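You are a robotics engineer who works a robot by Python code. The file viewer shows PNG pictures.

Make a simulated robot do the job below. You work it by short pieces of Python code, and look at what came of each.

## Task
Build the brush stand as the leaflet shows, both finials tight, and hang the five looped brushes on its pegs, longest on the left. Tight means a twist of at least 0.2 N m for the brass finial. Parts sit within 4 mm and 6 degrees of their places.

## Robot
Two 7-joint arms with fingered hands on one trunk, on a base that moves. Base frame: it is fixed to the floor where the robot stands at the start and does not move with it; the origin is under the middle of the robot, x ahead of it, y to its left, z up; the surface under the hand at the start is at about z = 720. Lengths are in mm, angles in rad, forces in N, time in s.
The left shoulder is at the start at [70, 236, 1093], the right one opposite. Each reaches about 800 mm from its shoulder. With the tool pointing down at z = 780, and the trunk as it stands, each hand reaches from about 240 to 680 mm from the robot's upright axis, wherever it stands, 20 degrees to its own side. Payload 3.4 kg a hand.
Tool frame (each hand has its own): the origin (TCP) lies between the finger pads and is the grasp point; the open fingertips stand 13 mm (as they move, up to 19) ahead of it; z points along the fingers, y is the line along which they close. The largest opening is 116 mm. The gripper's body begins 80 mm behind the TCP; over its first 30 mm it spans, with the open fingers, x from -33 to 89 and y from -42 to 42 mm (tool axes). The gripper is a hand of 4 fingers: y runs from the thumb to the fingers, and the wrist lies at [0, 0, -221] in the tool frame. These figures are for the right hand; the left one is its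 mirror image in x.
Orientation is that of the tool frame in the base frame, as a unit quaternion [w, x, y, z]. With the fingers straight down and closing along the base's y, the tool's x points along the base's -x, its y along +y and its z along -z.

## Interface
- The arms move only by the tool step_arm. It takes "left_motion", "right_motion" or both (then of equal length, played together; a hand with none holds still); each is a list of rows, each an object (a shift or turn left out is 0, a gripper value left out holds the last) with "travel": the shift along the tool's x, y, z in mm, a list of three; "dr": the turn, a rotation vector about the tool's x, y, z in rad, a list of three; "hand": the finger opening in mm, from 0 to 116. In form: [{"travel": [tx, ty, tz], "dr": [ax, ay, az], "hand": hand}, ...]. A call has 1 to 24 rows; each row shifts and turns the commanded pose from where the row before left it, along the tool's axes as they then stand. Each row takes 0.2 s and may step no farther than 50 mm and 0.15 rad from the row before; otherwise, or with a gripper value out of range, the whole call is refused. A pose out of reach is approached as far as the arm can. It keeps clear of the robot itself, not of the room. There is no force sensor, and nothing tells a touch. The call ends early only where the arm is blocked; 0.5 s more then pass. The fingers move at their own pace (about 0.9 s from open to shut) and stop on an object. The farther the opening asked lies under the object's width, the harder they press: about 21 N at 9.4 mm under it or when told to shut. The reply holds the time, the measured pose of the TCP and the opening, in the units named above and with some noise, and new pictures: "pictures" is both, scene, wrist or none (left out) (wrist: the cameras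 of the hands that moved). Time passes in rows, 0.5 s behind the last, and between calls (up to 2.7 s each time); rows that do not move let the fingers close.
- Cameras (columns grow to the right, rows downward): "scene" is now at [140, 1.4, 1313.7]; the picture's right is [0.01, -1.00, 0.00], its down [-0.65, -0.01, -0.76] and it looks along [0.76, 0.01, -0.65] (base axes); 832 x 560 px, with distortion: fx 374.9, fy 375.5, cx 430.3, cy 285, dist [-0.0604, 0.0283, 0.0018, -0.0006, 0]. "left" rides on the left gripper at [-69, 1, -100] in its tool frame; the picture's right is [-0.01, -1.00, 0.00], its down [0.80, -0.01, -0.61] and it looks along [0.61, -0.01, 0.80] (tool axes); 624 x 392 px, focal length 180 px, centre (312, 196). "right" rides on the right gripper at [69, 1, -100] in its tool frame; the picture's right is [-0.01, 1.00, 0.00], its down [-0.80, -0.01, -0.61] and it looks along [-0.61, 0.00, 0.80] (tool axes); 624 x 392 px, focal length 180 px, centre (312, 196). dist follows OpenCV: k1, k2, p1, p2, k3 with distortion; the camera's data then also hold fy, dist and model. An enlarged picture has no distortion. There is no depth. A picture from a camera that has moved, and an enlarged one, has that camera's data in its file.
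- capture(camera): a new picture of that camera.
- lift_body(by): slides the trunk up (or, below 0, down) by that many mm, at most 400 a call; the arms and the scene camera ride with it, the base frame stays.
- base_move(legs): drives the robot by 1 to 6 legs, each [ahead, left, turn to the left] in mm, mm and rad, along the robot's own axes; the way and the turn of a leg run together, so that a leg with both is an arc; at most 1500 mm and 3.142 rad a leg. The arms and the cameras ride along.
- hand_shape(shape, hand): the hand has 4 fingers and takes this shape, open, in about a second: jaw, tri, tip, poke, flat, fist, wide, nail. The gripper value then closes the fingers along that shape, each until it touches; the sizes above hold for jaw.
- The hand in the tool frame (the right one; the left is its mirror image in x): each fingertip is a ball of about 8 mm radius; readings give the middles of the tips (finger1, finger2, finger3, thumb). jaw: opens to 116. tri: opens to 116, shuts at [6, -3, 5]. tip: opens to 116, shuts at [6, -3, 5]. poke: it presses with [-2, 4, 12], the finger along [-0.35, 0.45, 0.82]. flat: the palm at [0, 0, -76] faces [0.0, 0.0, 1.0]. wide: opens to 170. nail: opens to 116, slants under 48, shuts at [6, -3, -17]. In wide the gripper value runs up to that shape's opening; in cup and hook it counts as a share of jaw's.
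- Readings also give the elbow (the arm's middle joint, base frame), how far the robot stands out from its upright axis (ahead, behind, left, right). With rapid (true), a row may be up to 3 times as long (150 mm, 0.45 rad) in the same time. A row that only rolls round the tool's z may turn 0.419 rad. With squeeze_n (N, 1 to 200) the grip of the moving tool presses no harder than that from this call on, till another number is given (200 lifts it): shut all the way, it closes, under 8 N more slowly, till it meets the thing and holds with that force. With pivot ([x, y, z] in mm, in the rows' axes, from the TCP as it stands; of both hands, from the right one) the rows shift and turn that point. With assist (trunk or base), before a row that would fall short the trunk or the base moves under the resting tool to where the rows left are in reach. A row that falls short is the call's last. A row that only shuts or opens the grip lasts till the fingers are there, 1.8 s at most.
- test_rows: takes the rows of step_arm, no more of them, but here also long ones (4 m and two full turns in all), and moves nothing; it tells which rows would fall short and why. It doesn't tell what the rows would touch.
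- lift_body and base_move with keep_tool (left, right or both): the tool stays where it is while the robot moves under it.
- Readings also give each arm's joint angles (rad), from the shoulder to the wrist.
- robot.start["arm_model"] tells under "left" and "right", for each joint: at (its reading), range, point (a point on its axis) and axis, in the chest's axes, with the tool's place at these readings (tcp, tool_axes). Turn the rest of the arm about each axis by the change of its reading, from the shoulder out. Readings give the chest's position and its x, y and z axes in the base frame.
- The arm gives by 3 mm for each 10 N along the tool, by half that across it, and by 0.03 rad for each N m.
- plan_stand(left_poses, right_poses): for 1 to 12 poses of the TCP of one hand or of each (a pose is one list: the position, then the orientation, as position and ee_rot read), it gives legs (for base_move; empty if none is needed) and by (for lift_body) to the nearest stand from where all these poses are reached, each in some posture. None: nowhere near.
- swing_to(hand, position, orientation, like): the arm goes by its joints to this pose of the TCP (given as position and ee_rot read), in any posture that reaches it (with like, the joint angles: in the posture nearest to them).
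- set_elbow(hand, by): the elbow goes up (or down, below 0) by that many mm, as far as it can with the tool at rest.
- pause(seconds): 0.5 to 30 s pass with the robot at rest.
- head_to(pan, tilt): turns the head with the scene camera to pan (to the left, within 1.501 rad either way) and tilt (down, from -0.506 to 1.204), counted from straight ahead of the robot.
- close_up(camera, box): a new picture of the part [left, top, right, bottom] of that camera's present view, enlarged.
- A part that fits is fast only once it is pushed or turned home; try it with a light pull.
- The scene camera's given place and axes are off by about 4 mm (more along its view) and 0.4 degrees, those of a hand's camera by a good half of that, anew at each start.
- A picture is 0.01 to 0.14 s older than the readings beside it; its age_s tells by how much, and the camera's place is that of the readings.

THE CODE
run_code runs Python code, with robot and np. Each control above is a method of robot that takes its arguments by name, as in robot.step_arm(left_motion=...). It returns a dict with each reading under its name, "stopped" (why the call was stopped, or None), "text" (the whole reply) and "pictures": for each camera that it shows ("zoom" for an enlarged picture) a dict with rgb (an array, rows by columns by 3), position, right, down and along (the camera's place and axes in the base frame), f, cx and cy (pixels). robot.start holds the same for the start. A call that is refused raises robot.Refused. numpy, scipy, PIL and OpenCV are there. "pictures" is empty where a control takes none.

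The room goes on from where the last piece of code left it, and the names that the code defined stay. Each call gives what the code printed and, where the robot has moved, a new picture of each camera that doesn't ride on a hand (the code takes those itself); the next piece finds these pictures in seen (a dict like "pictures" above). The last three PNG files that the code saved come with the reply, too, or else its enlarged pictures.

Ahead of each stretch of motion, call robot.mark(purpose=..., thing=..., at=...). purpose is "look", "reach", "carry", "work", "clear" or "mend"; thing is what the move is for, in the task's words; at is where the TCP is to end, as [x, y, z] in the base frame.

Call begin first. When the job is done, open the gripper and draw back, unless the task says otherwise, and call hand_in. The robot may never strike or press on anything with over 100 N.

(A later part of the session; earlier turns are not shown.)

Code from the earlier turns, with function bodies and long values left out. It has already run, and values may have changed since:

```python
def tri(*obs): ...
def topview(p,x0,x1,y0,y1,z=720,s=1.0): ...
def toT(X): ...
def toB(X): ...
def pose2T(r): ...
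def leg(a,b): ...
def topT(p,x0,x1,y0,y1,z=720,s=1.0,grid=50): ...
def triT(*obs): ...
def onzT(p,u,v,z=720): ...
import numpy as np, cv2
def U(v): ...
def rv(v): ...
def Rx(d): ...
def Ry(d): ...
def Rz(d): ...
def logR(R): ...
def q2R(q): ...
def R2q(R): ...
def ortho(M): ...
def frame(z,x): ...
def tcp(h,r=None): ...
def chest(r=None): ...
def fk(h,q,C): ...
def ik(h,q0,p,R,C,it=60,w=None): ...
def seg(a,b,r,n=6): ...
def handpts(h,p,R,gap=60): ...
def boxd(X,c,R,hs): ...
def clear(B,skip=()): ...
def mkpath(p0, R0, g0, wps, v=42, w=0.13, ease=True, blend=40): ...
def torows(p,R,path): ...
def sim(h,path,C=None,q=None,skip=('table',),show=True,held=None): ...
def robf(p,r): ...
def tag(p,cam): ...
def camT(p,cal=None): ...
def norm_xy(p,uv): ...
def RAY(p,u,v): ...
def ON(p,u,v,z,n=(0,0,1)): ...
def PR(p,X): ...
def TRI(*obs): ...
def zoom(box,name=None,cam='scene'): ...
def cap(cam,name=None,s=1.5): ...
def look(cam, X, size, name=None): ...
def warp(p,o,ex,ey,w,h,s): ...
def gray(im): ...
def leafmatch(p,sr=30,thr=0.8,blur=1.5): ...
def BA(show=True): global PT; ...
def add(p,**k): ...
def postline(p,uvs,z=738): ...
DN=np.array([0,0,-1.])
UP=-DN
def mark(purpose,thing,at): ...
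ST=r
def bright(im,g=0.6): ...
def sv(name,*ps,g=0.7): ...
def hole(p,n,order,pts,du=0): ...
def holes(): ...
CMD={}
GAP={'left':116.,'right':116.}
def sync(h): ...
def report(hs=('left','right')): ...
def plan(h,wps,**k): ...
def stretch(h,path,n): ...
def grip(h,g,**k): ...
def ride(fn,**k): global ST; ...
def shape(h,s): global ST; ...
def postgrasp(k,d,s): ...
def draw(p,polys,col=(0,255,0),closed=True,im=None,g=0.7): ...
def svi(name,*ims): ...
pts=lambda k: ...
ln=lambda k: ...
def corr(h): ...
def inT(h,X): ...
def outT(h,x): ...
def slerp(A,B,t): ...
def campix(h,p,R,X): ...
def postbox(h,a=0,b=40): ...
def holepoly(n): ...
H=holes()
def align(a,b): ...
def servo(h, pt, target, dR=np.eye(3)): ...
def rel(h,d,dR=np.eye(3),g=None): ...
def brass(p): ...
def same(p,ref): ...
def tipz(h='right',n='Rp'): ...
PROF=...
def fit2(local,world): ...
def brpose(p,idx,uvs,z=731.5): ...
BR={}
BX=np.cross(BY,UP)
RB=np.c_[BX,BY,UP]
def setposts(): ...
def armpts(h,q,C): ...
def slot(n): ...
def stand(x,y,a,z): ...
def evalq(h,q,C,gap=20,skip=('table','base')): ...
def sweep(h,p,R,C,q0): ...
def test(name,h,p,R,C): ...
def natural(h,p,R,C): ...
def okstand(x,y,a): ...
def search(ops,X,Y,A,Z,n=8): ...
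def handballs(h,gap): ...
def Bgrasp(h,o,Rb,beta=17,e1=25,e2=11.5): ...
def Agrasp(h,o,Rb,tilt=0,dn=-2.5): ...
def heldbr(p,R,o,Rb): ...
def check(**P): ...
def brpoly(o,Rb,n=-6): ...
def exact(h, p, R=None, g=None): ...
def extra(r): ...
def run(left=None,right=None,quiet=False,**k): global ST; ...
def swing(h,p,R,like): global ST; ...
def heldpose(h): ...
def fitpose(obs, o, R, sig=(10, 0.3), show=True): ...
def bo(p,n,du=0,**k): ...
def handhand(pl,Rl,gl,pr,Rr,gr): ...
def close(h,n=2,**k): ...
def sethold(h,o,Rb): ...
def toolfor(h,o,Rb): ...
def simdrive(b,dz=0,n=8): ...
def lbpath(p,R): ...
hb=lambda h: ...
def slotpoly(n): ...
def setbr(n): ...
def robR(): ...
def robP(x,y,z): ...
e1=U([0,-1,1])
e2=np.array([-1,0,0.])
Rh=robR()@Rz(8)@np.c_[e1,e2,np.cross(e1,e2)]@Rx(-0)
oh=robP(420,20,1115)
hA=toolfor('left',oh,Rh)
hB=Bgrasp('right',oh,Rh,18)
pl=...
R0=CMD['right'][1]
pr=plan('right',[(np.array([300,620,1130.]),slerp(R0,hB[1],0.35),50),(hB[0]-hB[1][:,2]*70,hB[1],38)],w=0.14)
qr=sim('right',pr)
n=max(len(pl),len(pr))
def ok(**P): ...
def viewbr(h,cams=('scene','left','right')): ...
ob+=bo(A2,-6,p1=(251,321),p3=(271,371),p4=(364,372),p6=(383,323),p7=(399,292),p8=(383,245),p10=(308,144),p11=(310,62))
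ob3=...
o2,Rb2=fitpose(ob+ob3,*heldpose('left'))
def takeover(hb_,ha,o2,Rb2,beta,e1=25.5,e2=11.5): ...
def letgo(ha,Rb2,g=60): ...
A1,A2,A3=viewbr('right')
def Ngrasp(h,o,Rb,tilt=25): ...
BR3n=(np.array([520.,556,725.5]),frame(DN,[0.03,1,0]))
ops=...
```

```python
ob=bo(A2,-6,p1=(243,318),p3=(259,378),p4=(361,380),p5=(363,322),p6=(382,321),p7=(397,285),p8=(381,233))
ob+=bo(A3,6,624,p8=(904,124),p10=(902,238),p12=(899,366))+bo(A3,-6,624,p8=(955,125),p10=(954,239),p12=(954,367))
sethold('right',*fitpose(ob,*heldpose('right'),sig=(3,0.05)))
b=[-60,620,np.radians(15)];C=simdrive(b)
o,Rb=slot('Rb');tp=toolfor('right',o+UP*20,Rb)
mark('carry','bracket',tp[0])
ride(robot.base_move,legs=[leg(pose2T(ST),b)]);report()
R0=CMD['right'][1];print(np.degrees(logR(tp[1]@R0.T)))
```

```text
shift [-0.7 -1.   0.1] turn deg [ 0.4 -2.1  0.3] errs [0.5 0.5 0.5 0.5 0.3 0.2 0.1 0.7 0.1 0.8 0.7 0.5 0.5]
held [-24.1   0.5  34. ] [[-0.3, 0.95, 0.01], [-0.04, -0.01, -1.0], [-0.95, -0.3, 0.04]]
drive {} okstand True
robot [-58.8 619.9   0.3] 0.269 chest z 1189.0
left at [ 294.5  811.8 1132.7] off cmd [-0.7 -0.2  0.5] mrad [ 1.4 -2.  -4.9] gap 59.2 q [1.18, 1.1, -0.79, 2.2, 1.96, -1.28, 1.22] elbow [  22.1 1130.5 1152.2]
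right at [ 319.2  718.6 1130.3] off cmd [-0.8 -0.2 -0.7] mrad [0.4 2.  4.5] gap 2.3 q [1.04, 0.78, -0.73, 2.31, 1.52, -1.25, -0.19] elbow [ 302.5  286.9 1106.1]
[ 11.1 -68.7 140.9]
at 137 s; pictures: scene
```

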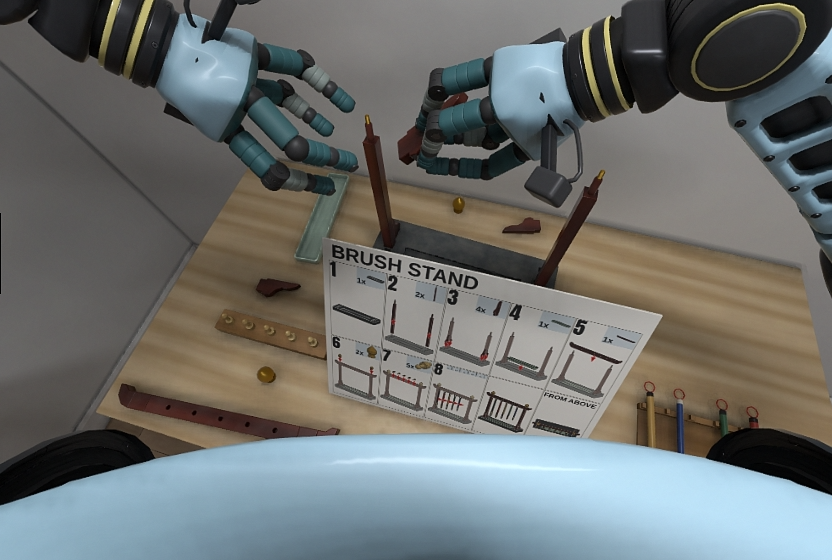

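```python
def sw(R0,R1,ts,tt,turn=0):
    # z axis goes ts of the way, roll about z goes tt of the way (plus whole turns)
    S=align(R0[:,2],R1[:,2]);M=(S@R0).T@R1;a=np.arctan2(M[1,0],M[0,0])+2*np.pi*turn
    return rv(ts*logR(S))@R0@rv([0,0,a*tt])
p0,R0=CMD['right'];R1=tp[1]
M=(align(R0[:,2],R1[:,2])@R0).T@R1;print(np.degrees(np.arctan2(M[1,0],M[0,0])))
W=[(np.array([375,600,1150.]),sw(R0,R1,0.0,0.25,1)),(np.array([410,470,1120.]),sw(R0,R1,0.05,0.5,1)),(np.array([430,410,990.]),sw(R0,R1,0.35,0.75,1)),(np.array([445,425,880.]),sw(R0,R1,0.8,0.97,1)),(tp[0]+[2,-60,45],R1),(tp[0]+[2,-10,8],R1),(tp[0]+[2,0,0],R1)]
pr=plan('right',W,v=40,w=0.145,blend=24);sim('right',pr,held=hb('right'));check(right=pr)
pv=np.array([375,720,1020.]);Rv=frame([0.12,-0.62,-0.75],DN);print(campix('left',pv,Rv,o))
pl=plan('left',[(np.array([320,790,1120.]),slerp(CMD['left'][1],Rv,0.5)),(pv,Rv)],v=25);sim('left',pl);check(left=pl)
pl2=[(*CMD['left'],GAP['left'])]*8+stretch('left',pl,len(pr)-8)
print([round(handhand(*a,*b_)) for a,b_ in zip(pl2,pr)])
```

```text
-154.65085218811672
right 30 rows; ik err 0.1 q [0.79, 0.58, -0.9, 1.29, 1.17, -1.72, 2.4] elbow [ 283.3  331.1 1032.2] {'hand-wall': (24, 27), 'hand-base': (25, 29), 'hand-postR': (8, 29), 'hand-tipR': (54, 9), 'arm-leaf': (47, 29), 'arm-wall': (32, 28), 'arm-postR': (23, 29), 'arm-tipR': (29, 29), 'held-table': (35, 29), 'held-base': (5, 29), 'held-postR': (1, 29), 'held-tipR': (35, 11)}
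['every row is in reach']
[309.  114.7 440.4]
left 9 rows; ik err 0.1 q [1.17, 0.61, -1.09, 1.83, 1.66, -1.27, 1.02] elbow [ 130.2 1056.9 1107.2] {'hand-leaf': (49, 8), 'hand-postL': (49, 7), 'hand-tipL': (32, 5)}
['every row is in reach']
[60, 79, 99, 119, 140, 161, 183, 204, 220, 237, 253, 267, 281, 286, 291, 296, 303, 308, 312, 310, 302, 294, 288, 284, 278, 263, 228, 202, 182, 172]
at 137 s; pictures: scene
```

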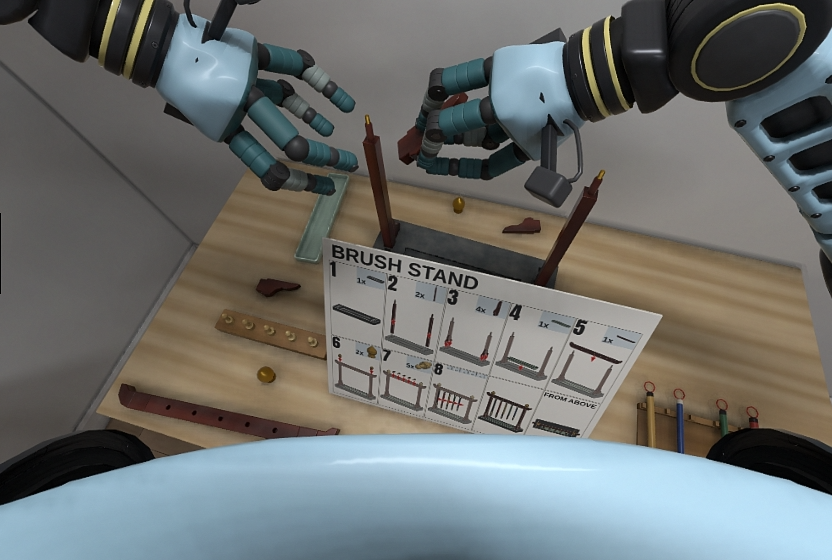

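```python
pr=plan('right',W[:4],v=40,w=0.145,blend=24);pl2=[(*CMD['left'],GAP['left'])]*6+stretch('left',pl,len(pr)-6)
run(left=pl2,right=pr)
A2=look('left',o+UP*5+BX*5,130);o_,R_=heldpose('right');A1=look('scene',o_+R_@[25,15,0],140)
svi('b.png',draw(A2,slotpoly('Rb')+slotpoly('Rf')),draw(A1,brpoly(o_,R_)+brpoly(o_,R_,6)))
```

```text
left at [ 376.1  716.8 1020.8] off cmd [ 1.1 -3.2  0.8] mrad [-2.1 -4.2  0.5] gap 59.1 q [1.16, 0.61, -1.08, 1.84, 1.65, -1.27, 1.02] elbow [ 129.7 1055.  1105.6]
right at [442.6 423.7 880.5] off cmd [-2.4 -1.3  0.5] mrad [ 2.7 -0.8  6.4] gap 2.3 q [0.65, 1.06, -0.68, 1.64, 1.51, -1.69, 2.21] elbow [ 235.   216.1 1083.9]
at 144 s; pictures: scene, b.png
```

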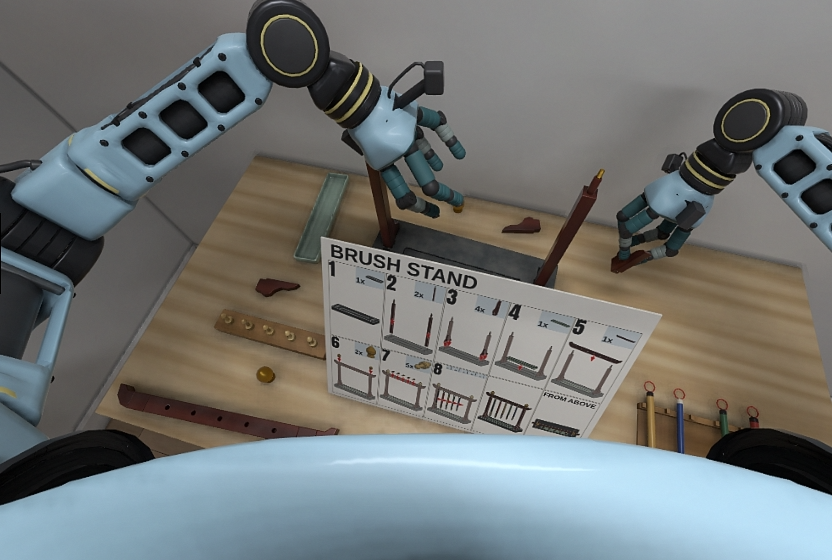

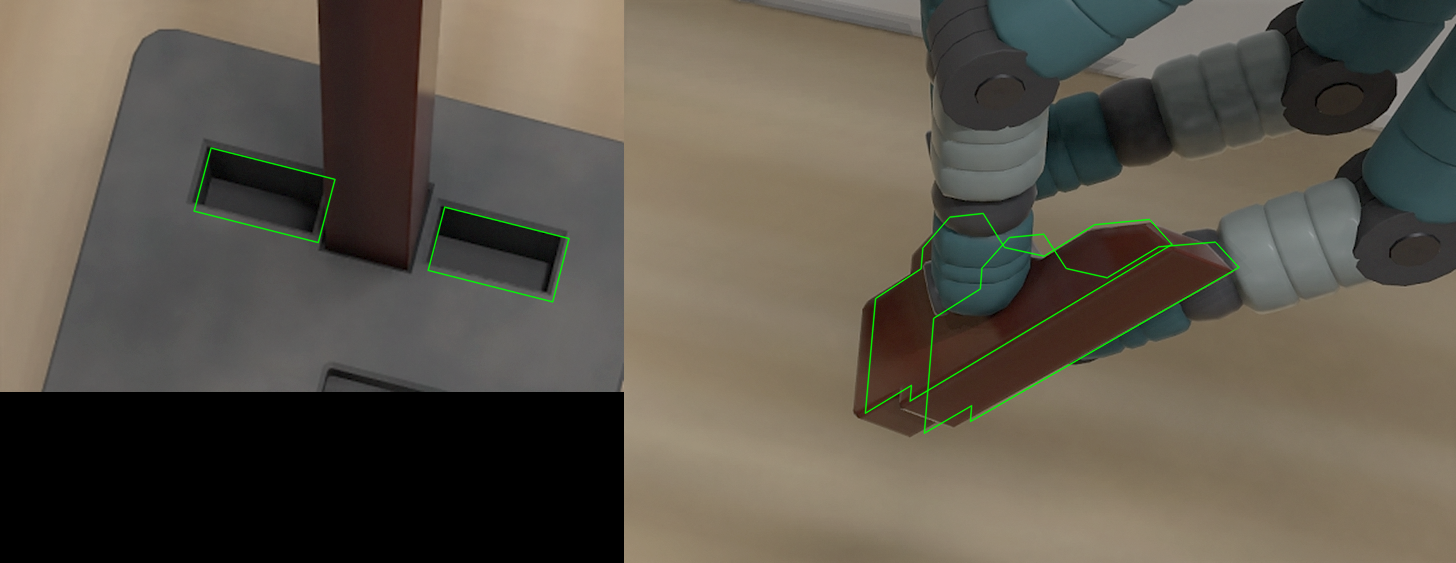

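```python
c=np.mean([ON(A2,*uv,749.5) for uv in[(205,139),(188,204),(441,199),(566,230),(550,294),(424,262),(314,236),(331,170)]],0);print(c-H['Rp']);H['Rp']=c;setposts()
o,Rb=slot('Rb');tp=toolfor('right',o+UP*19,Rb);off=tcp('right')[0]-CMD['right'][0];t=tp[0]-off
pr=plan('right',[(t+[2,-55,42],tp[1]),(t+[2,-10,9],tp[1]),(t+[1.5,0,0],tp[1])],v=28,w=0.1,blend=20);sim('right',pr,held=hb('right'))
run(right=pr)
def viewslot(hb_,ha,n):
    o,Rb=slot(n);o_,R_=heldpose(hb_);print('held-slot',(o_-o)@RB)
    A=look(ha,o+Rb@[14,15,0],90);B=look(hb_,o+Rb@[14,15,0],110)
    svi('a.png',bright(A['rgb'],0.6),draw(A,brpoly(o_,R_,6 if (camT(A)[0]-o_)@R_[:,2]>0 else -6)+slotpoly(n)));svi('b.png',bright(B['rgb'],0.6),draw(B,brpoly(o_,R_)+brpoly(o_,R_,6)+slotpoly(n)))
    print('side seen n',np.sign((camT(A)[0]-o_)@R_[:,2]),'own cam p8 n=+6,-6',PR(B,[o_+R_@[*PROF[8],6],o_+R_@[*PROF[8],-6]]).round().tolist());return A,B
A2,A3=viewslot('right','left','Rb')
```

```text
[ 1.1 -1.2  0.5]
right 7 rows; ik err 0.1 q [0.82, 0.58, -0.93, 1.26, 1.19, -1.7, 2.39] elbow [ 286.7  331.4 1036.2] {'hand-wall': (21, 5), 'hand-base': (25, 6), 'hand-postR': (10, 6), 'arm-leaf': (50, 6), 'arm-wall': (29, 3), 'arm-postR': (24, 6), 'arm-tipR': (29, 6), 'held-table': (34, 6), 'held-base': (4, 6), 'held-postR': (3, 6)}
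right at [452.9 532.7 792.3] off cmd [-3.8 -0.9 -0.9] mrad [ 2.4 -0.1  7.7] gap 2.3 q [0.79, 0.6, -0.92, 1.3, 1.19, -1.71, 2.4] elbow [ 279.4  328.8 1034.5]
held-slot [ 0.1  0.3 17.6]
side seen n 1.0 own cam p8 n=+6,-6 [[263.0, 226.0], [344.0, 227.0]]
at 146 s; pictures: scene, a.png, b.png
```

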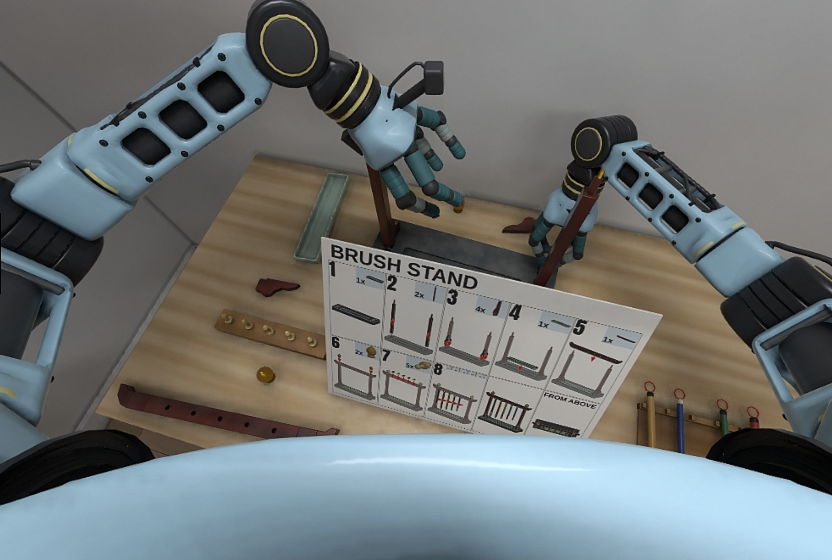

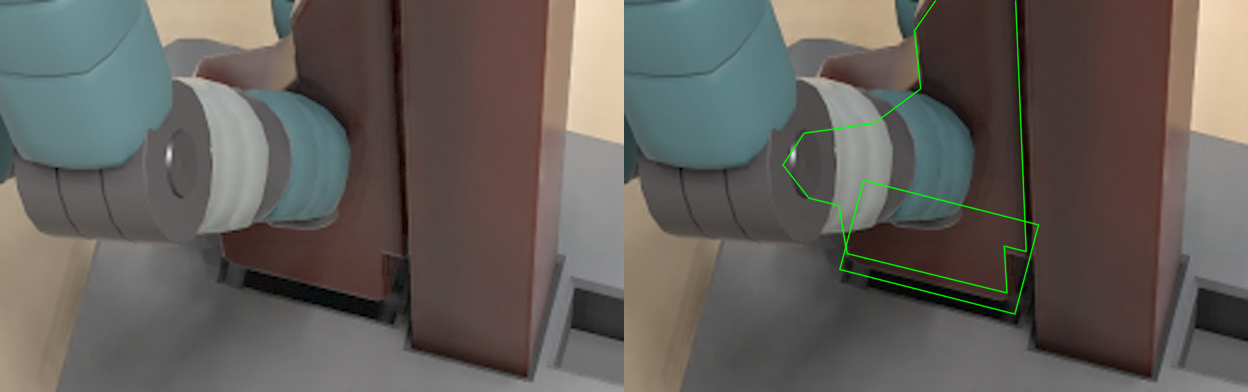

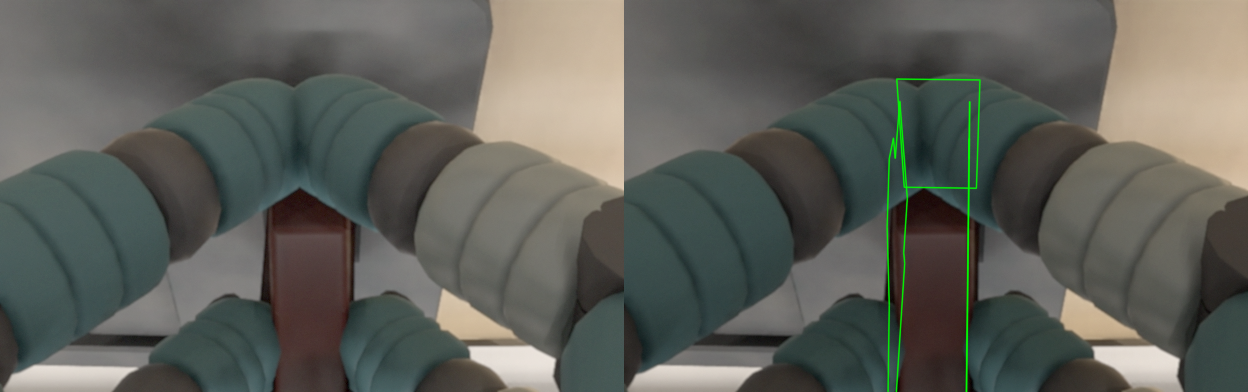

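```python
mark('work','bracket',CMD['right'][0]-UP*18)
run(right=[rel('right',[0.3,0,-d]) for d in(2.5,5,8,11,14,17,19.5,22)]);print((heldpose('right')[0]-o)@RB)
A2=look('left',o+Rb@[14,15,0],90);svi('a.png',bright(A2['rgb'],0.6),draw(A2,brpoly(o,Rb,6)+slotpoly('Rb')))
```

```text
right at [453.7 533.  779.9] off cmd [-3.3 -0.6  8.7] mrad [ 6.1 13.6  9.2] gap 3.2 q [0.8, 0.56, -0.92, 1.22, 1.18, -1.69, 2.35] elbow [ 286.8  337.1 1032.8]
[0.5 0.6 5.6]
at 148 s; pictures: scene, a.png
```

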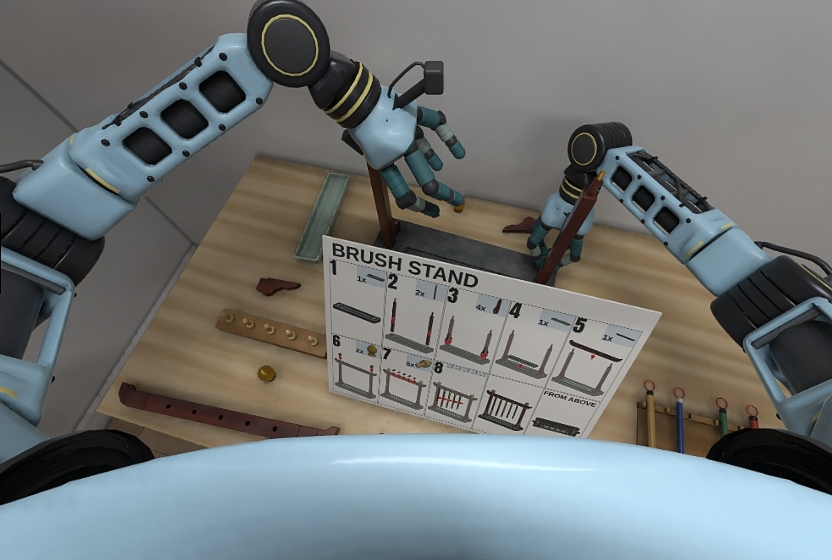

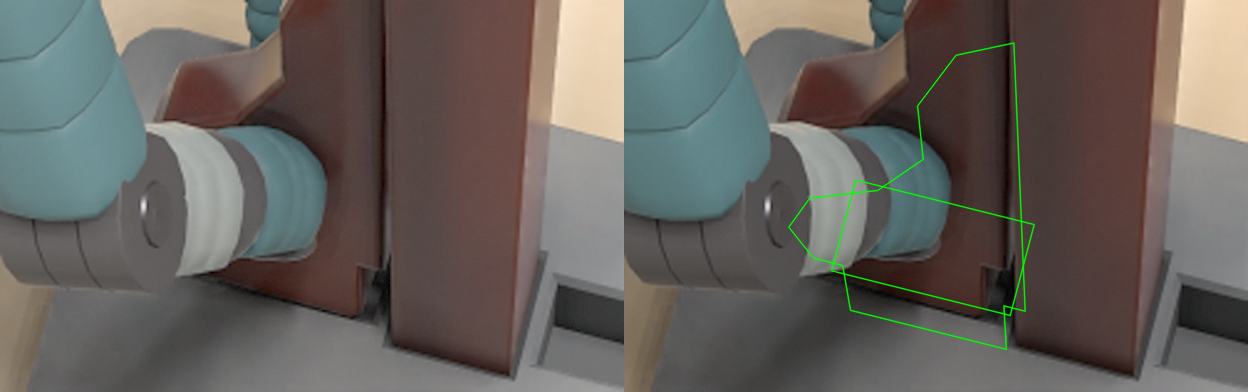

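```python
mark('mend','bracket',CMD['right'][0]+UP*12)
run(right=[rel('right',[0,0,d]) for d in(5,9,11.5)]);print(ST['right_fingertips'])
o_,R_=heldpose('right');sethold('right',o_+UP*8,R_)
A2,A3=viewslot('right','left','Rb')
A4=look('left',o+Rb@[8,15,0],55);sv('c.png',A4,g=0.55)
```

```text
right at [455.4 535.  781.1] off cmd [-1.5  1.4 -1.6] mrad [1.1 6.1 8.1] gap 2.9 q [0.79, 0.58, -0.92, 1.26, 1.17, -1.69, 2.37] elbow [ 283.9  331.8 1033. ]
[[18.9, 4.6, 4.1], [-18.4, 11.9, 5.5], [-19.6, -10.4, 4.4], [18.5, -5.8, 2.9]]
held [-26.5   0.3  26.4] [[-0.3, 0.95, 0.01], [-0.04, -0.01, -1.0], [-0.95, -0.3, 0.04]]
held-slot [ 2.4  2.7 14.6]
side seen n 1.0 own cam p8 n=+6,-6 [[246.0, 209.0], [328.0, 210.0]]
at 149 s; pictures: scene, a.png, b.png, c.png
```

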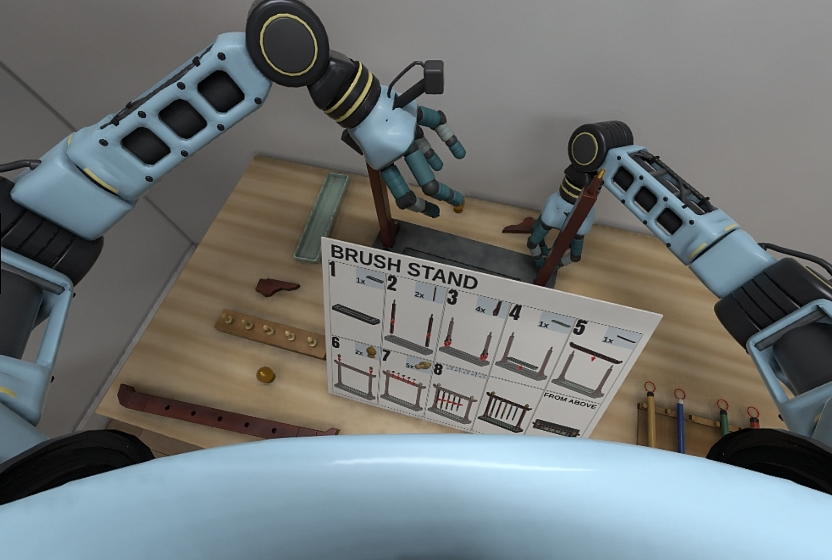

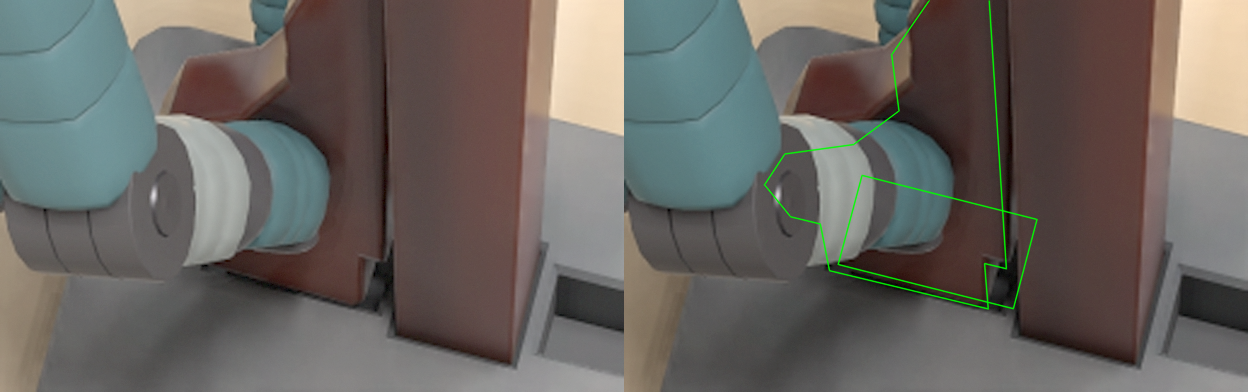

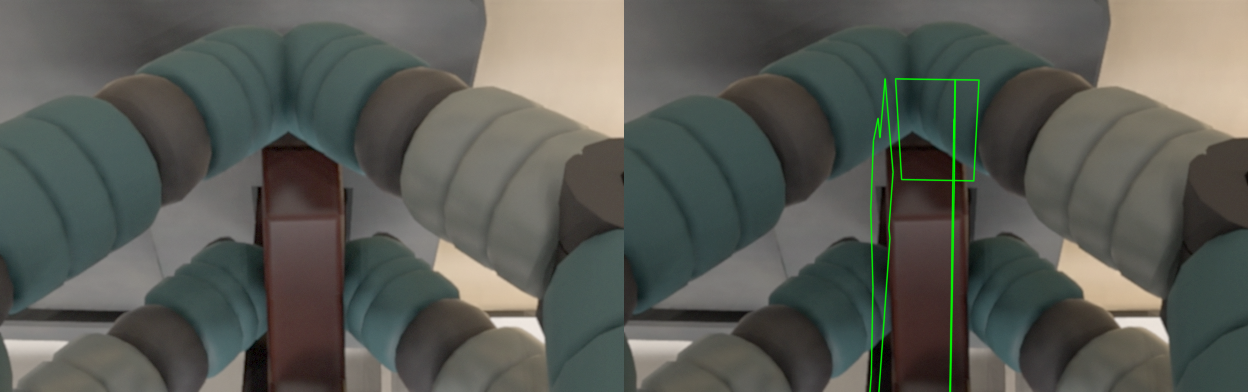

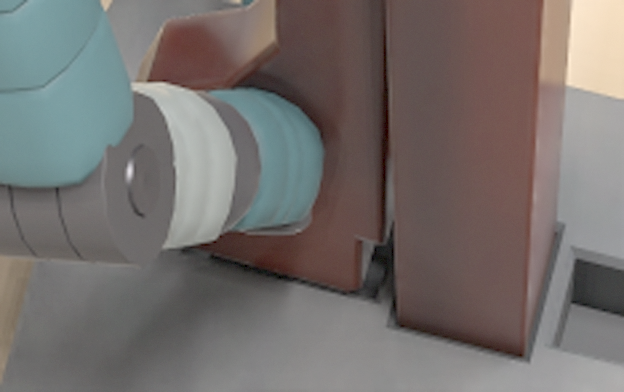

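```python
run(right=[rel('right',[-0.7,-0.1,0.7]),rel('right',[-1.5,-0.2,0.5]),rel('right',[-1.5,-0.2,-1.5]),rel('right',[-1.5,-0.2,-3.5]),rel('right',[-1.5,-0.2,-5])])
A4=look('left',o+Rb@[8,15,0],55);sv('c.png',A4,g=0.55)
```

```text
right at [452.8 533.1 777. ] off cmd [-2.6 -0.3 -0.7] mrad [3.1 2.7 7.7] gap 2.9 q [0.78, 0.58, -0.92, 1.26, 1.17, -1.68, 2.37] elbow [ 278.9  328.5 1025.6]
at 150 s; pictures: scene, c.png
```

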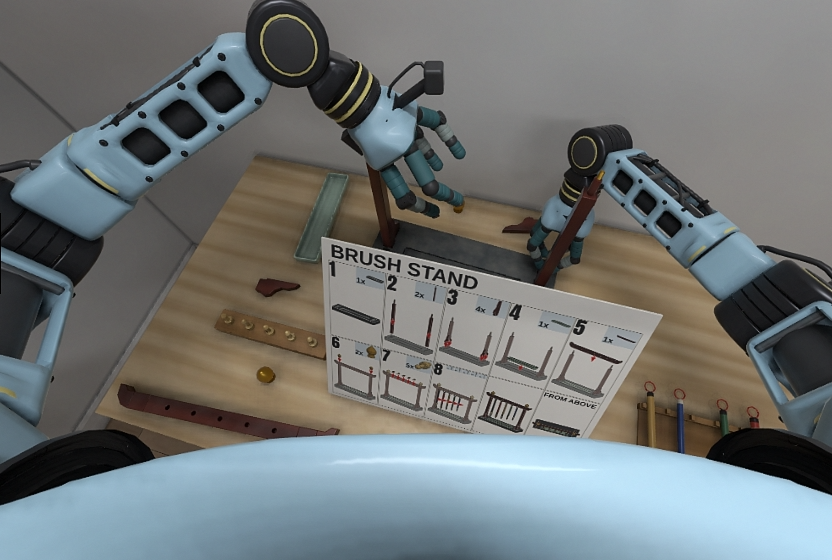

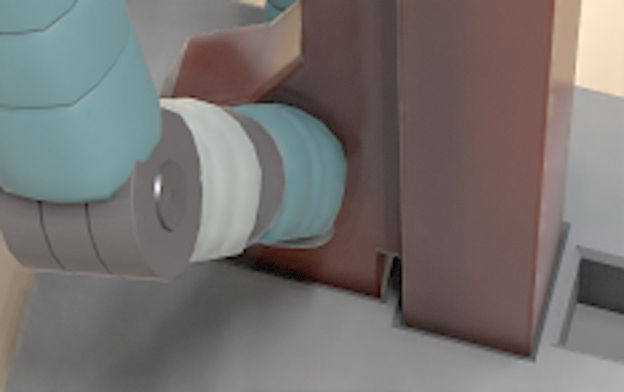

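```python
mark('work','bracket',CMD['right'][0]-UP*10)
run(right=[rel('right',[0.2,0,-d]) for d in(3,6,8.5,11,13)]);print(ST['right_fingertips'])
A4=look('left',o+Rb@[8,15,0],55)
run(right=[rel('right',[0,0,2.5])],quiet=True)
mark('clear','bracket',CMD['right'][0]+UP*60)
grip('right',32);setbr('Rb')
A5=look('left',o+Rb@[8,15,0],55);sv('c.png',A4,A5,g=0.55)
A6=look('left',BR[3][0]+BR[3][1]@[25,15,0],150);A7=look('scene',BR[3][0]+BR[3][1]@[25,15,0],150);svi('b.png',draw(A6,brpoly(*BR[3])),draw(A7,brpoly(*BR[3])))
```

```text
right at [453.9 533.  768.7] off cmd [-1.7 -0.4  4. ] mrad [1.1 1.5 6.3] gap 2.9 q [0.78, 0.56, -0.92, 1.22, 1.16, -1.66, 2.36] elbow [ 280.6  336.3 1024.6]
[[18.9, 4.6, 4.1], [-18.8, 11.0, 5.0], [-19.6, -10.4, 4.4], [18.5, -5.8, 2.9]]
right at [454.2 532.1 767.2] off cmd [-1.4 -1.3 -0. ] mrad [ 5.1 -0.8  7.3] gap 35.3 q [0.77, 0.56, -0.92, 1.23, 1.16, -1.66, 2.35] elbow [ 280.9  335.8 1026.3]
at 154 s; pictures: scene, c.png, b.png
```

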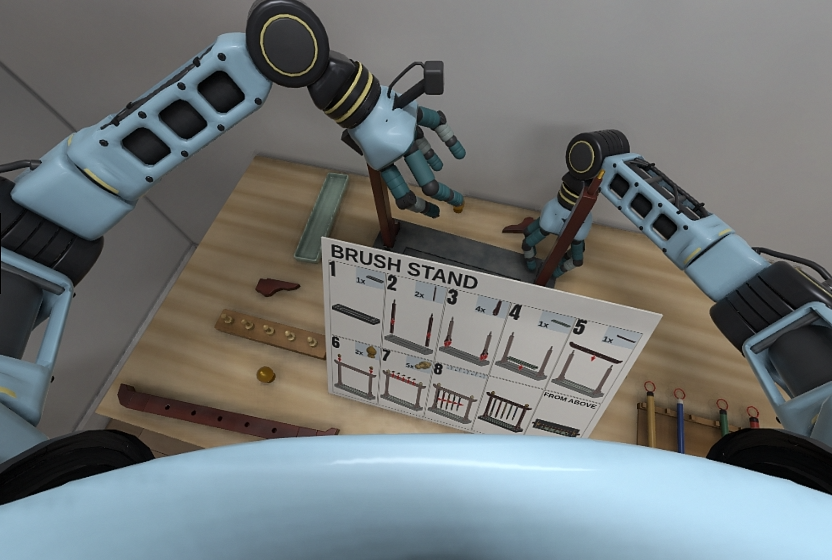

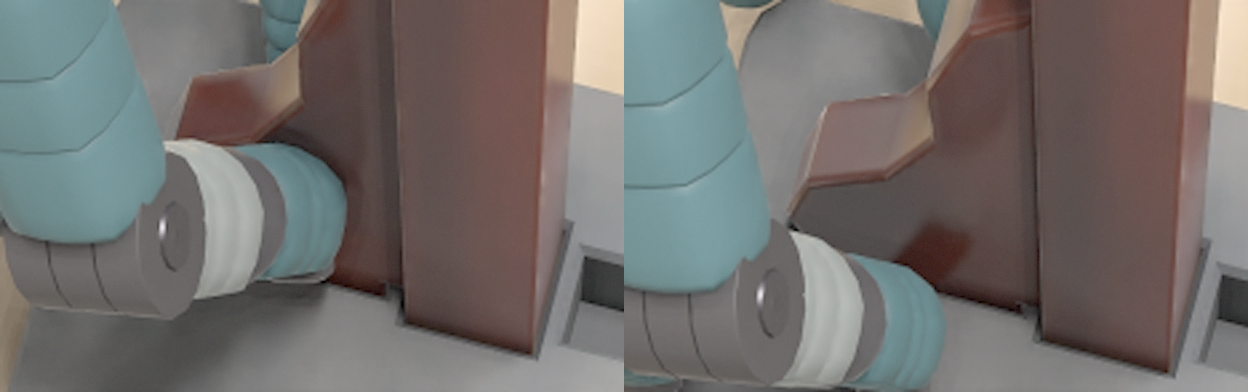

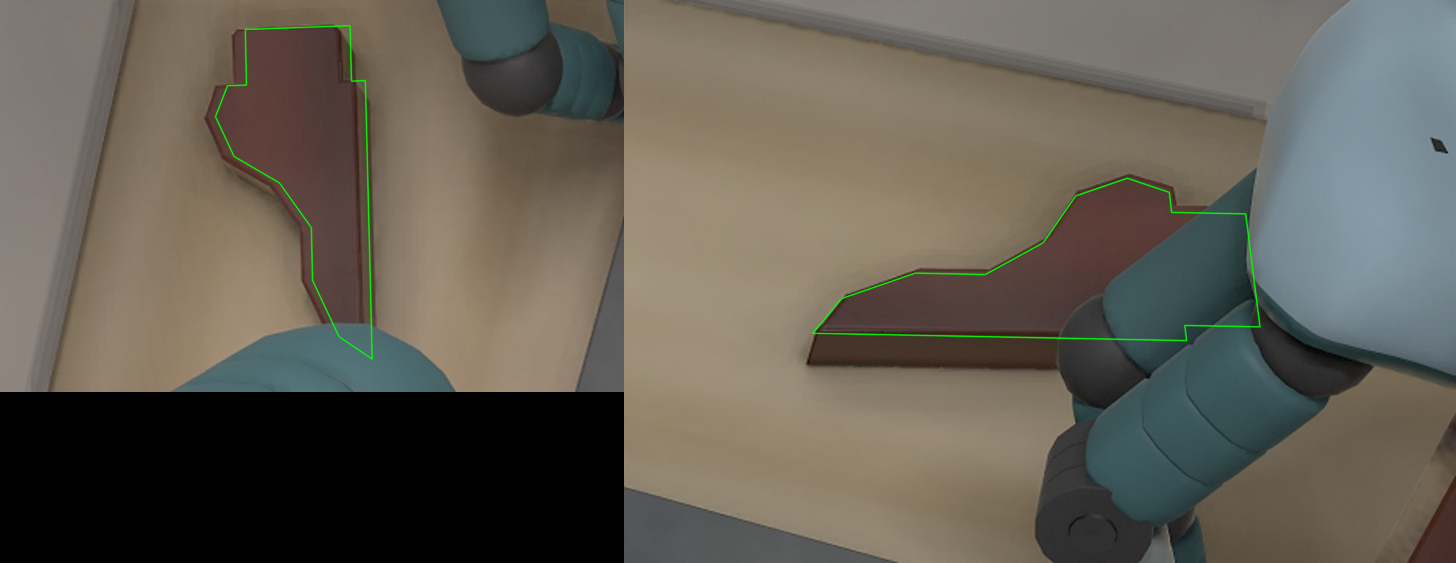

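```python
BR[3]=(BR[3][0]+[1.8,0.3,0],BR[3][1])
neck=BR[3][0]+BR[3][1]@[41,6.8,0];print(neck)
Rn=frame(DN,[0.0,1,0]);oN=neck-Rn@[42,6.8,0];gN,RN=Ngrasp('right',oN+[-1,0,0],Rn,25)
print(gN,{k:round(v) for k,v in clear(handpts('right',gN,RN,30)).items() if v<40})
p0,R0=CMD['right']
pr=plan('right',[(p0+[6,0,62],R0,32),(p0+[25,5,78],slerp(R0,RN,0.25),30),(gN+[-22,-30,80],slerp(R0,RN,0.8),30),(gN-RN[:,2]*38,RN,30)],v=26,w=0.13,blend=20)
sim('right',pr+[(gN,RN,30)]);ok(right=pr+[(gN,RN,30)])
print([round(handhand(*CMD['left'],60,*b_)) for b_ in pr])
```

```text
[541.9 599.7 725.5]
[540.9 614.8 740.6] {'wall': 6, 'table': 0, 'base': 21}
right 18 rows; ik err 0.2 q [0.82, 0.43, -0.94, 0.92, 1.28, -1.12, 0.48] elbow [ 288.5  371.9 1024.8] {'hand-wall': (6, 17), 'hand-base': (13, 0), 'hand-postR': (15, 0), 'hand-tipR': (55, 4), 'hand-brRb': (9, 0), 'hand-buRb': (11, 0), 'arm-leaf': (9, 17), 'arm-wall': (14, 16), 'arm-postR': (21, 17), 'arm-tipR': (29, 0)}
[177, 171, 165, 163, 162, 162, 162, 160, 158, 158, 159, 156, 150, 150, 156, 162, 165]
at 154 s; pictures: scene
```

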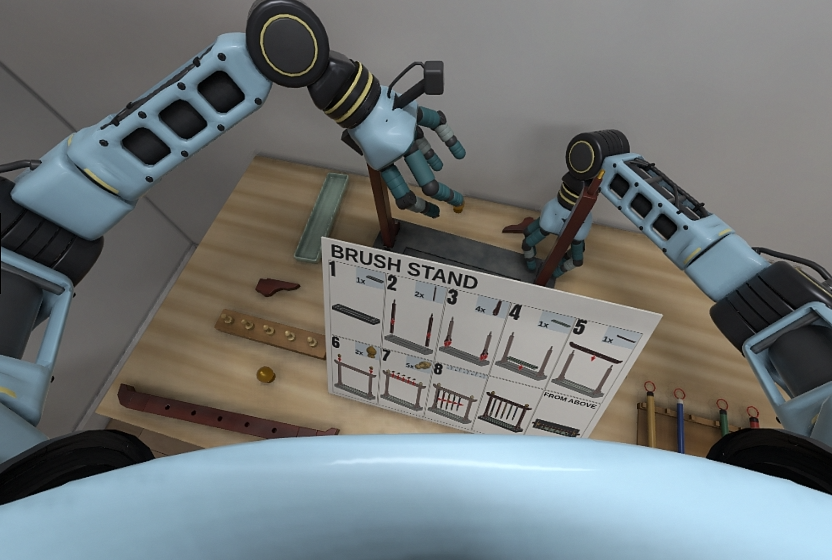

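```python
gN,RN=Ngrasp('right',oN+[-1,0,0],Rn,36)
pr=plan('right',[(p0+[6,0,62],R0,32),(p0+[25,0,78],slerp(R0,RN,0.25),30),(gN+[-22,-45,70],slerp(R0,RN,0.8),30),(gN+UP*30+[0,-8,0],RN,30)],v=26,w=0.13,blend=20)
sim('right',pr+[(gN,RN,30)]);ok(right=pr+[(gN,RN,30)])
mark('reach','bracket',gN+UP*30)
run(right=pr)
A1=look('right',neck,130);svi('a.png',draw(A1,brpoly(*BR[3])),bright(cap('right')['rgb']))
A2=look('left',slot('Rb')[0]+[10,0,25],130);svi('b.png',draw(A2,brpoly(*slot('Rb'),6)))
```

```text
right 19 rows; ik err 0.2 q [0.74, 0.46, -0.82, 0.9, 1.45, -1.08, 0.28] elbow [ 277.3  359.3 1014.2] {'hand-wall': (6, 18), 'hand-base': (13, 0), 'hand-postR': (15, 0), 'hand-tipR': (55, 4), 'hand-brRb': (9, 0), 'hand-buRb': (11, 0), 'arm-leaf': (16, 18), 'arm-wall': (17, 17), 'arm-postR': (23, 0), 'arm-tipR': (29, 0)}
right at [538.4 603.8 773.5] off cmd [-2.5 -0.3  0.3] mrad [-0.   1.6  3.1] gap 30.4 q [0.71, 0.55, -0.79, 1.07, 1.44, -1.13, 0.37] elbow [ 274.   335.4 1019.5]
at 158 s; pictures: scene, a.png, b.png
```

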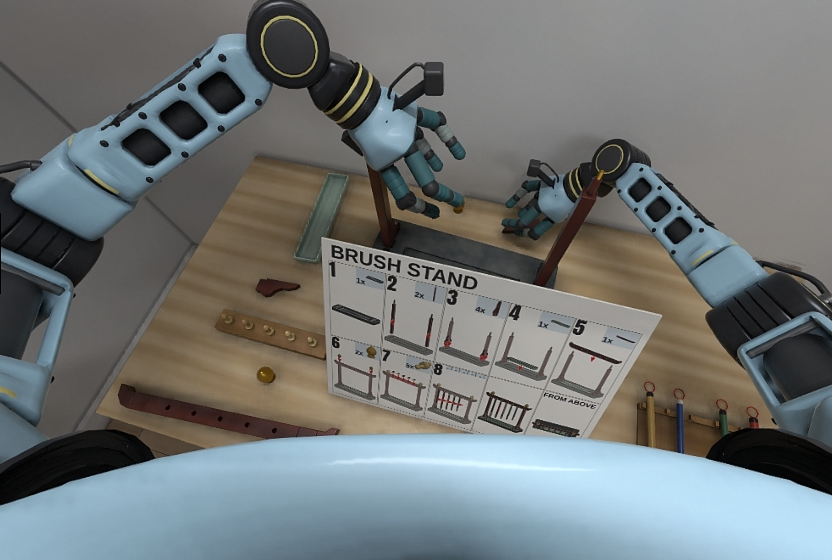

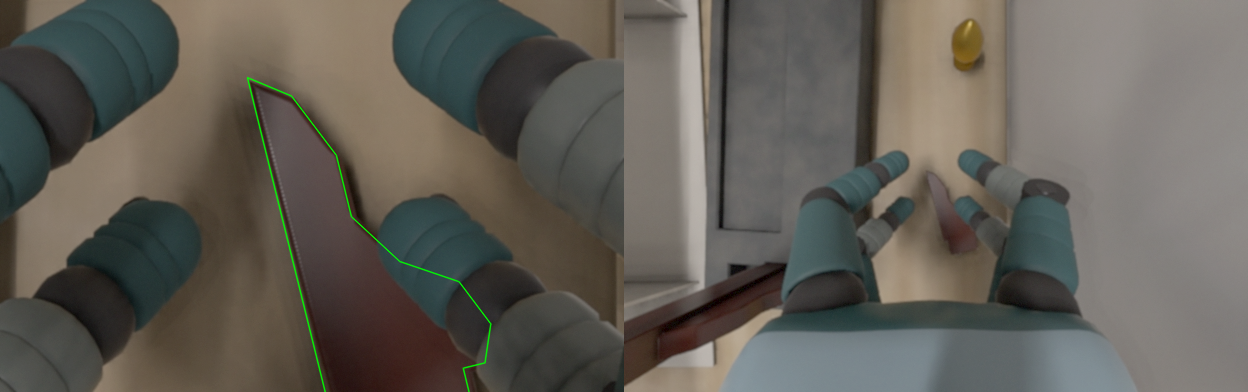

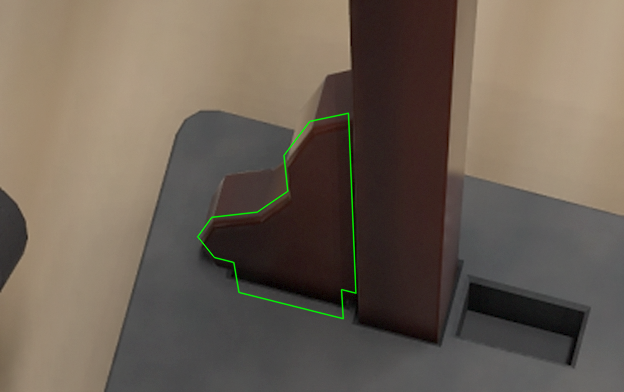

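```python
t=exact('right',gN+UP*0.3,RN,28)
mark('work','bracket',gN+[-14,0,0])
run(right=plan('right',[t],v=18))
run(right=[(t[0],t[1],16),(t[0],t[1],6),(t[0],t[1],4)]+[(t[0]+[-d,0,0.3],t[1],4) for d in(3,8,12,14)]);print(ST['right_fingertips'])
A1=look('right',neck+[-10,-15,0],130);sv('a.png',A1,cap('right'))
```

```text
right at [541.2 611.4 743.4] off cmd [-2.3 -1.   0.2] mrad [2.2 3.  3.6] gap 29.2 q [0.73, 0.46, -0.8, 0.91, 1.44, -1.09, 0.28] elbow [ 274.2  359.6 1012.9]
right at [525.9 612.4 742.6] off cmd [-3.5  0.  -0.9] mrad [0.2 2.8 5.6] gap 13.8 q [0.69, 0.52, -0.83, 1.03, 1.45, -1.06, 0.34] elbow [ 268.3  343.6 1010.7]
[[19.7, 3.0, 0.1], [-19.1, 11.4, 2.3], [-19.8, -13.6, 2.5], [17.3, -6.9, 0.8]]
at 172 s; pictures: scene, a.png
```

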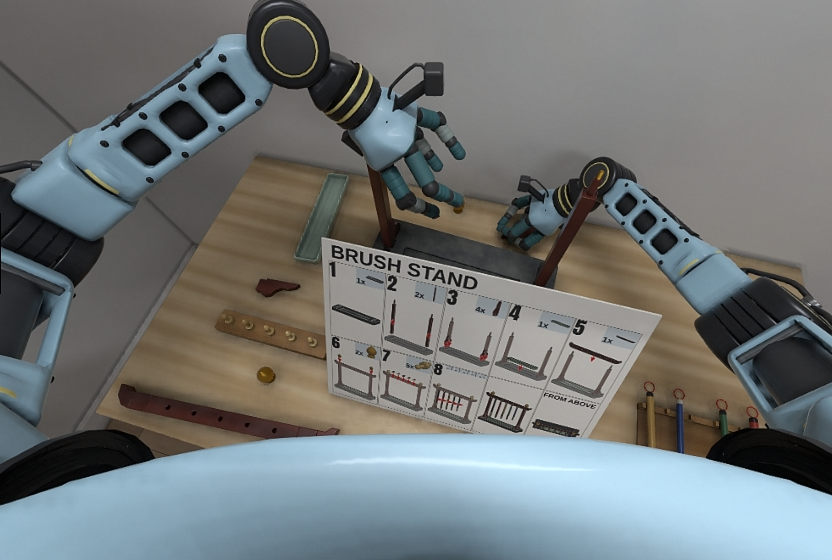

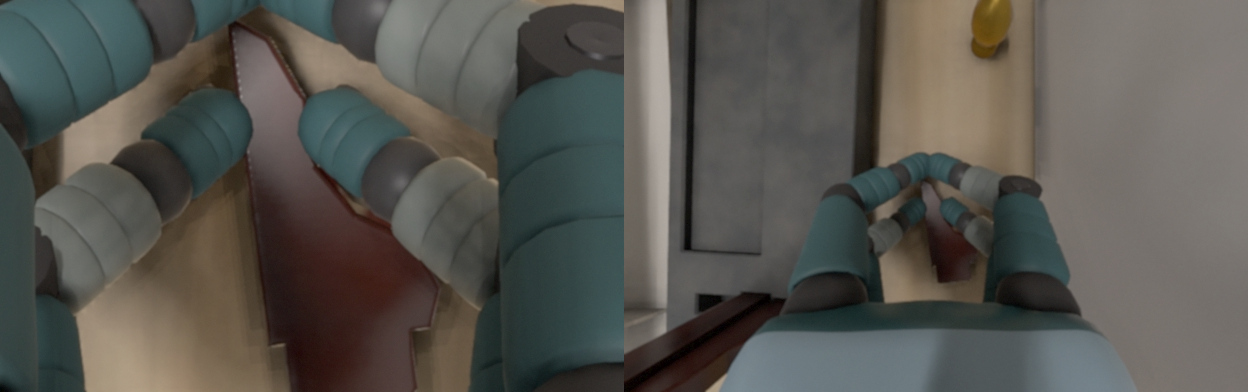

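```python
BR[3]=brpose(A1,[0,1,2,5,6,7,9],[(233,24),(270,344),(287,343),(414,329),(430,326),(437,283),(352,215)])
gA,RA=Agrasp('right',*BR[3]);print(gA,{k:round(v) for k,v in clear(handpts('right',gA,RA,36)).items() if v<40})
p0,R0=CMD['right'];t=exact('right',gA,RA,36)
pr=mkpath(p0,R0,26,[(p0+[0,-4,20],R0,28),(t[0]+[-2,15,30],slerp(R0,RA,0.8),34),(t[0]+UP*22,RA,36)],v=24,w=0.13,blend=14);sim('right',pr+[t]);ok(right=pr+[t])
```

```text
bracket [523.3 555.4] [-12.1  99.3   0. ] [99.3 12.1  0. ] err 2.1
[542.2 530.5 733. ] {'wall': 1, 'table': 0, 'base': 23, 'buRb': 25}
right 8 rows; ik err 0.1 q [0.93, 0.46, -1.13, 0.92, 1.04, -1.32, 0.54] elbow [ 302.   370.9 1045.1] {'hand-wall': (-3, 7), 'hand-base': (20, 0), 'hand-postR': (58, 1), 'hand-brRb': (45, 1), 'hand-buRb': (29, 7), 'arm-leaf': (24, 7), 'arm-wall': (6, 6), 'arm-postR': (22, 7), 'arm-tipR': (30, 7)}
at 174 s; pictures: scene
```

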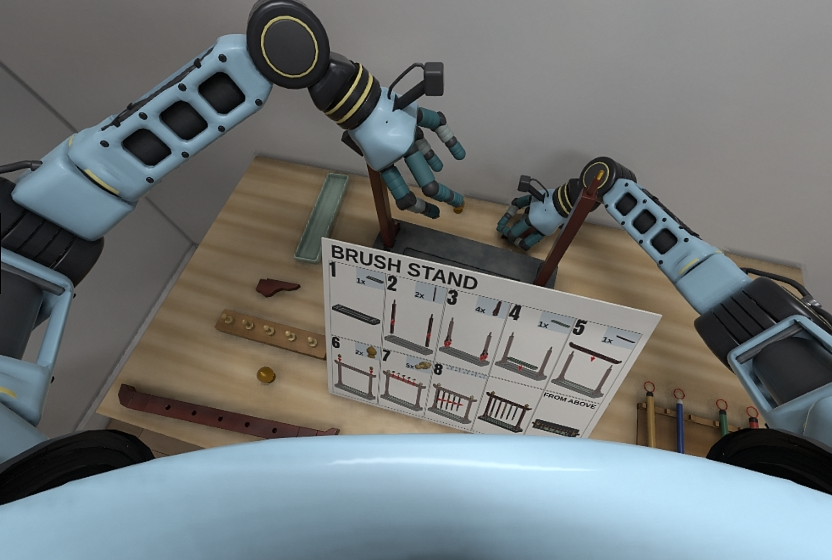

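```python
nk=outT('right',[-19,0,5]);W=[]
for f in(0.35,0.7,1): dR=Rz(-8*f);W.append((nk+dR@(p0-nk)+[-2*f,0,-0.4*f],dR@R0,4))
print({k:round(v) for k,v in clear(handpts('right',W[-1][0]+[-3,0,0],W[-1][1],28)).items() if v<40})
run(right=W,quiet=True)
dR=Rz(-8);BR[3]=(nk+dR@(BR[3][0]-nk)+[-2,0,0],dR@BR[3][1]);gA,RA=Agrasp('right',*BR[3]);print(gA,{k:round(v) for k,v in clear(handpts('right',gA,RA,36)).items() if v<40})
grip('right',26,quiet=True)
p0,R0=CMD['right'];t=exact('right',gA,RA,36)
pr=mkpath(p0,R0,26,[(p0+[0,-4,20],R0,28),(t[0]+[-2,15,32],slerp(R0,RA,0.8),34),(t[0]+UP*24,RA,36)],v=24,w=0.13,blend=14);sim('right',pr+[t]);ok(right=pr+[t])
mark('reach','bracket',gA+UP*24)
run(right=pr)
A1=look('right',BR[3][0]+BR[3][1]@[15,15,0],120);svi('a.png',bright(A1['rgb']),draw(A1,brpoly(*BR[3])))
```

```text
{'wall': 23, 'table': -1, 'base': 4, 'buRb': 27}
[530.4 529.  733. ] {'wall': 14, 'table': 0, 'base': 16, 'brRb': 38, 'buRb': 17}
right 8 rows; ik err 0.1 q [0.89, 0.49, -1.11, 1.0, 1.02, -1.33, 0.72] elbow [ 295.4  360.3 1040.4] {'hand-wall': (11, 7), 'hand-base': (16, 0), 'hand-postR': (51, 2), 'hand-brRb': (36, 2), 'hand-buRb': (20, 7), 'arm-leaf': (29, 7), 'arm-wall': (18, 6), 'arm-postR': (19, 7), 'arm-tipR': (29, 6)}
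right at [531.9 528.1 754. ] off cmd [-1.7 -1.3 -1.6] mrad [6.8 2.5 2.9] gap 35.9 q [0.88, 0.55, -1.08, 1.13, 1.02, -1.4, 0.76] elbow [ 296.6  346.7 1044.3]
at 181 s; pictures: scene, a.png
```

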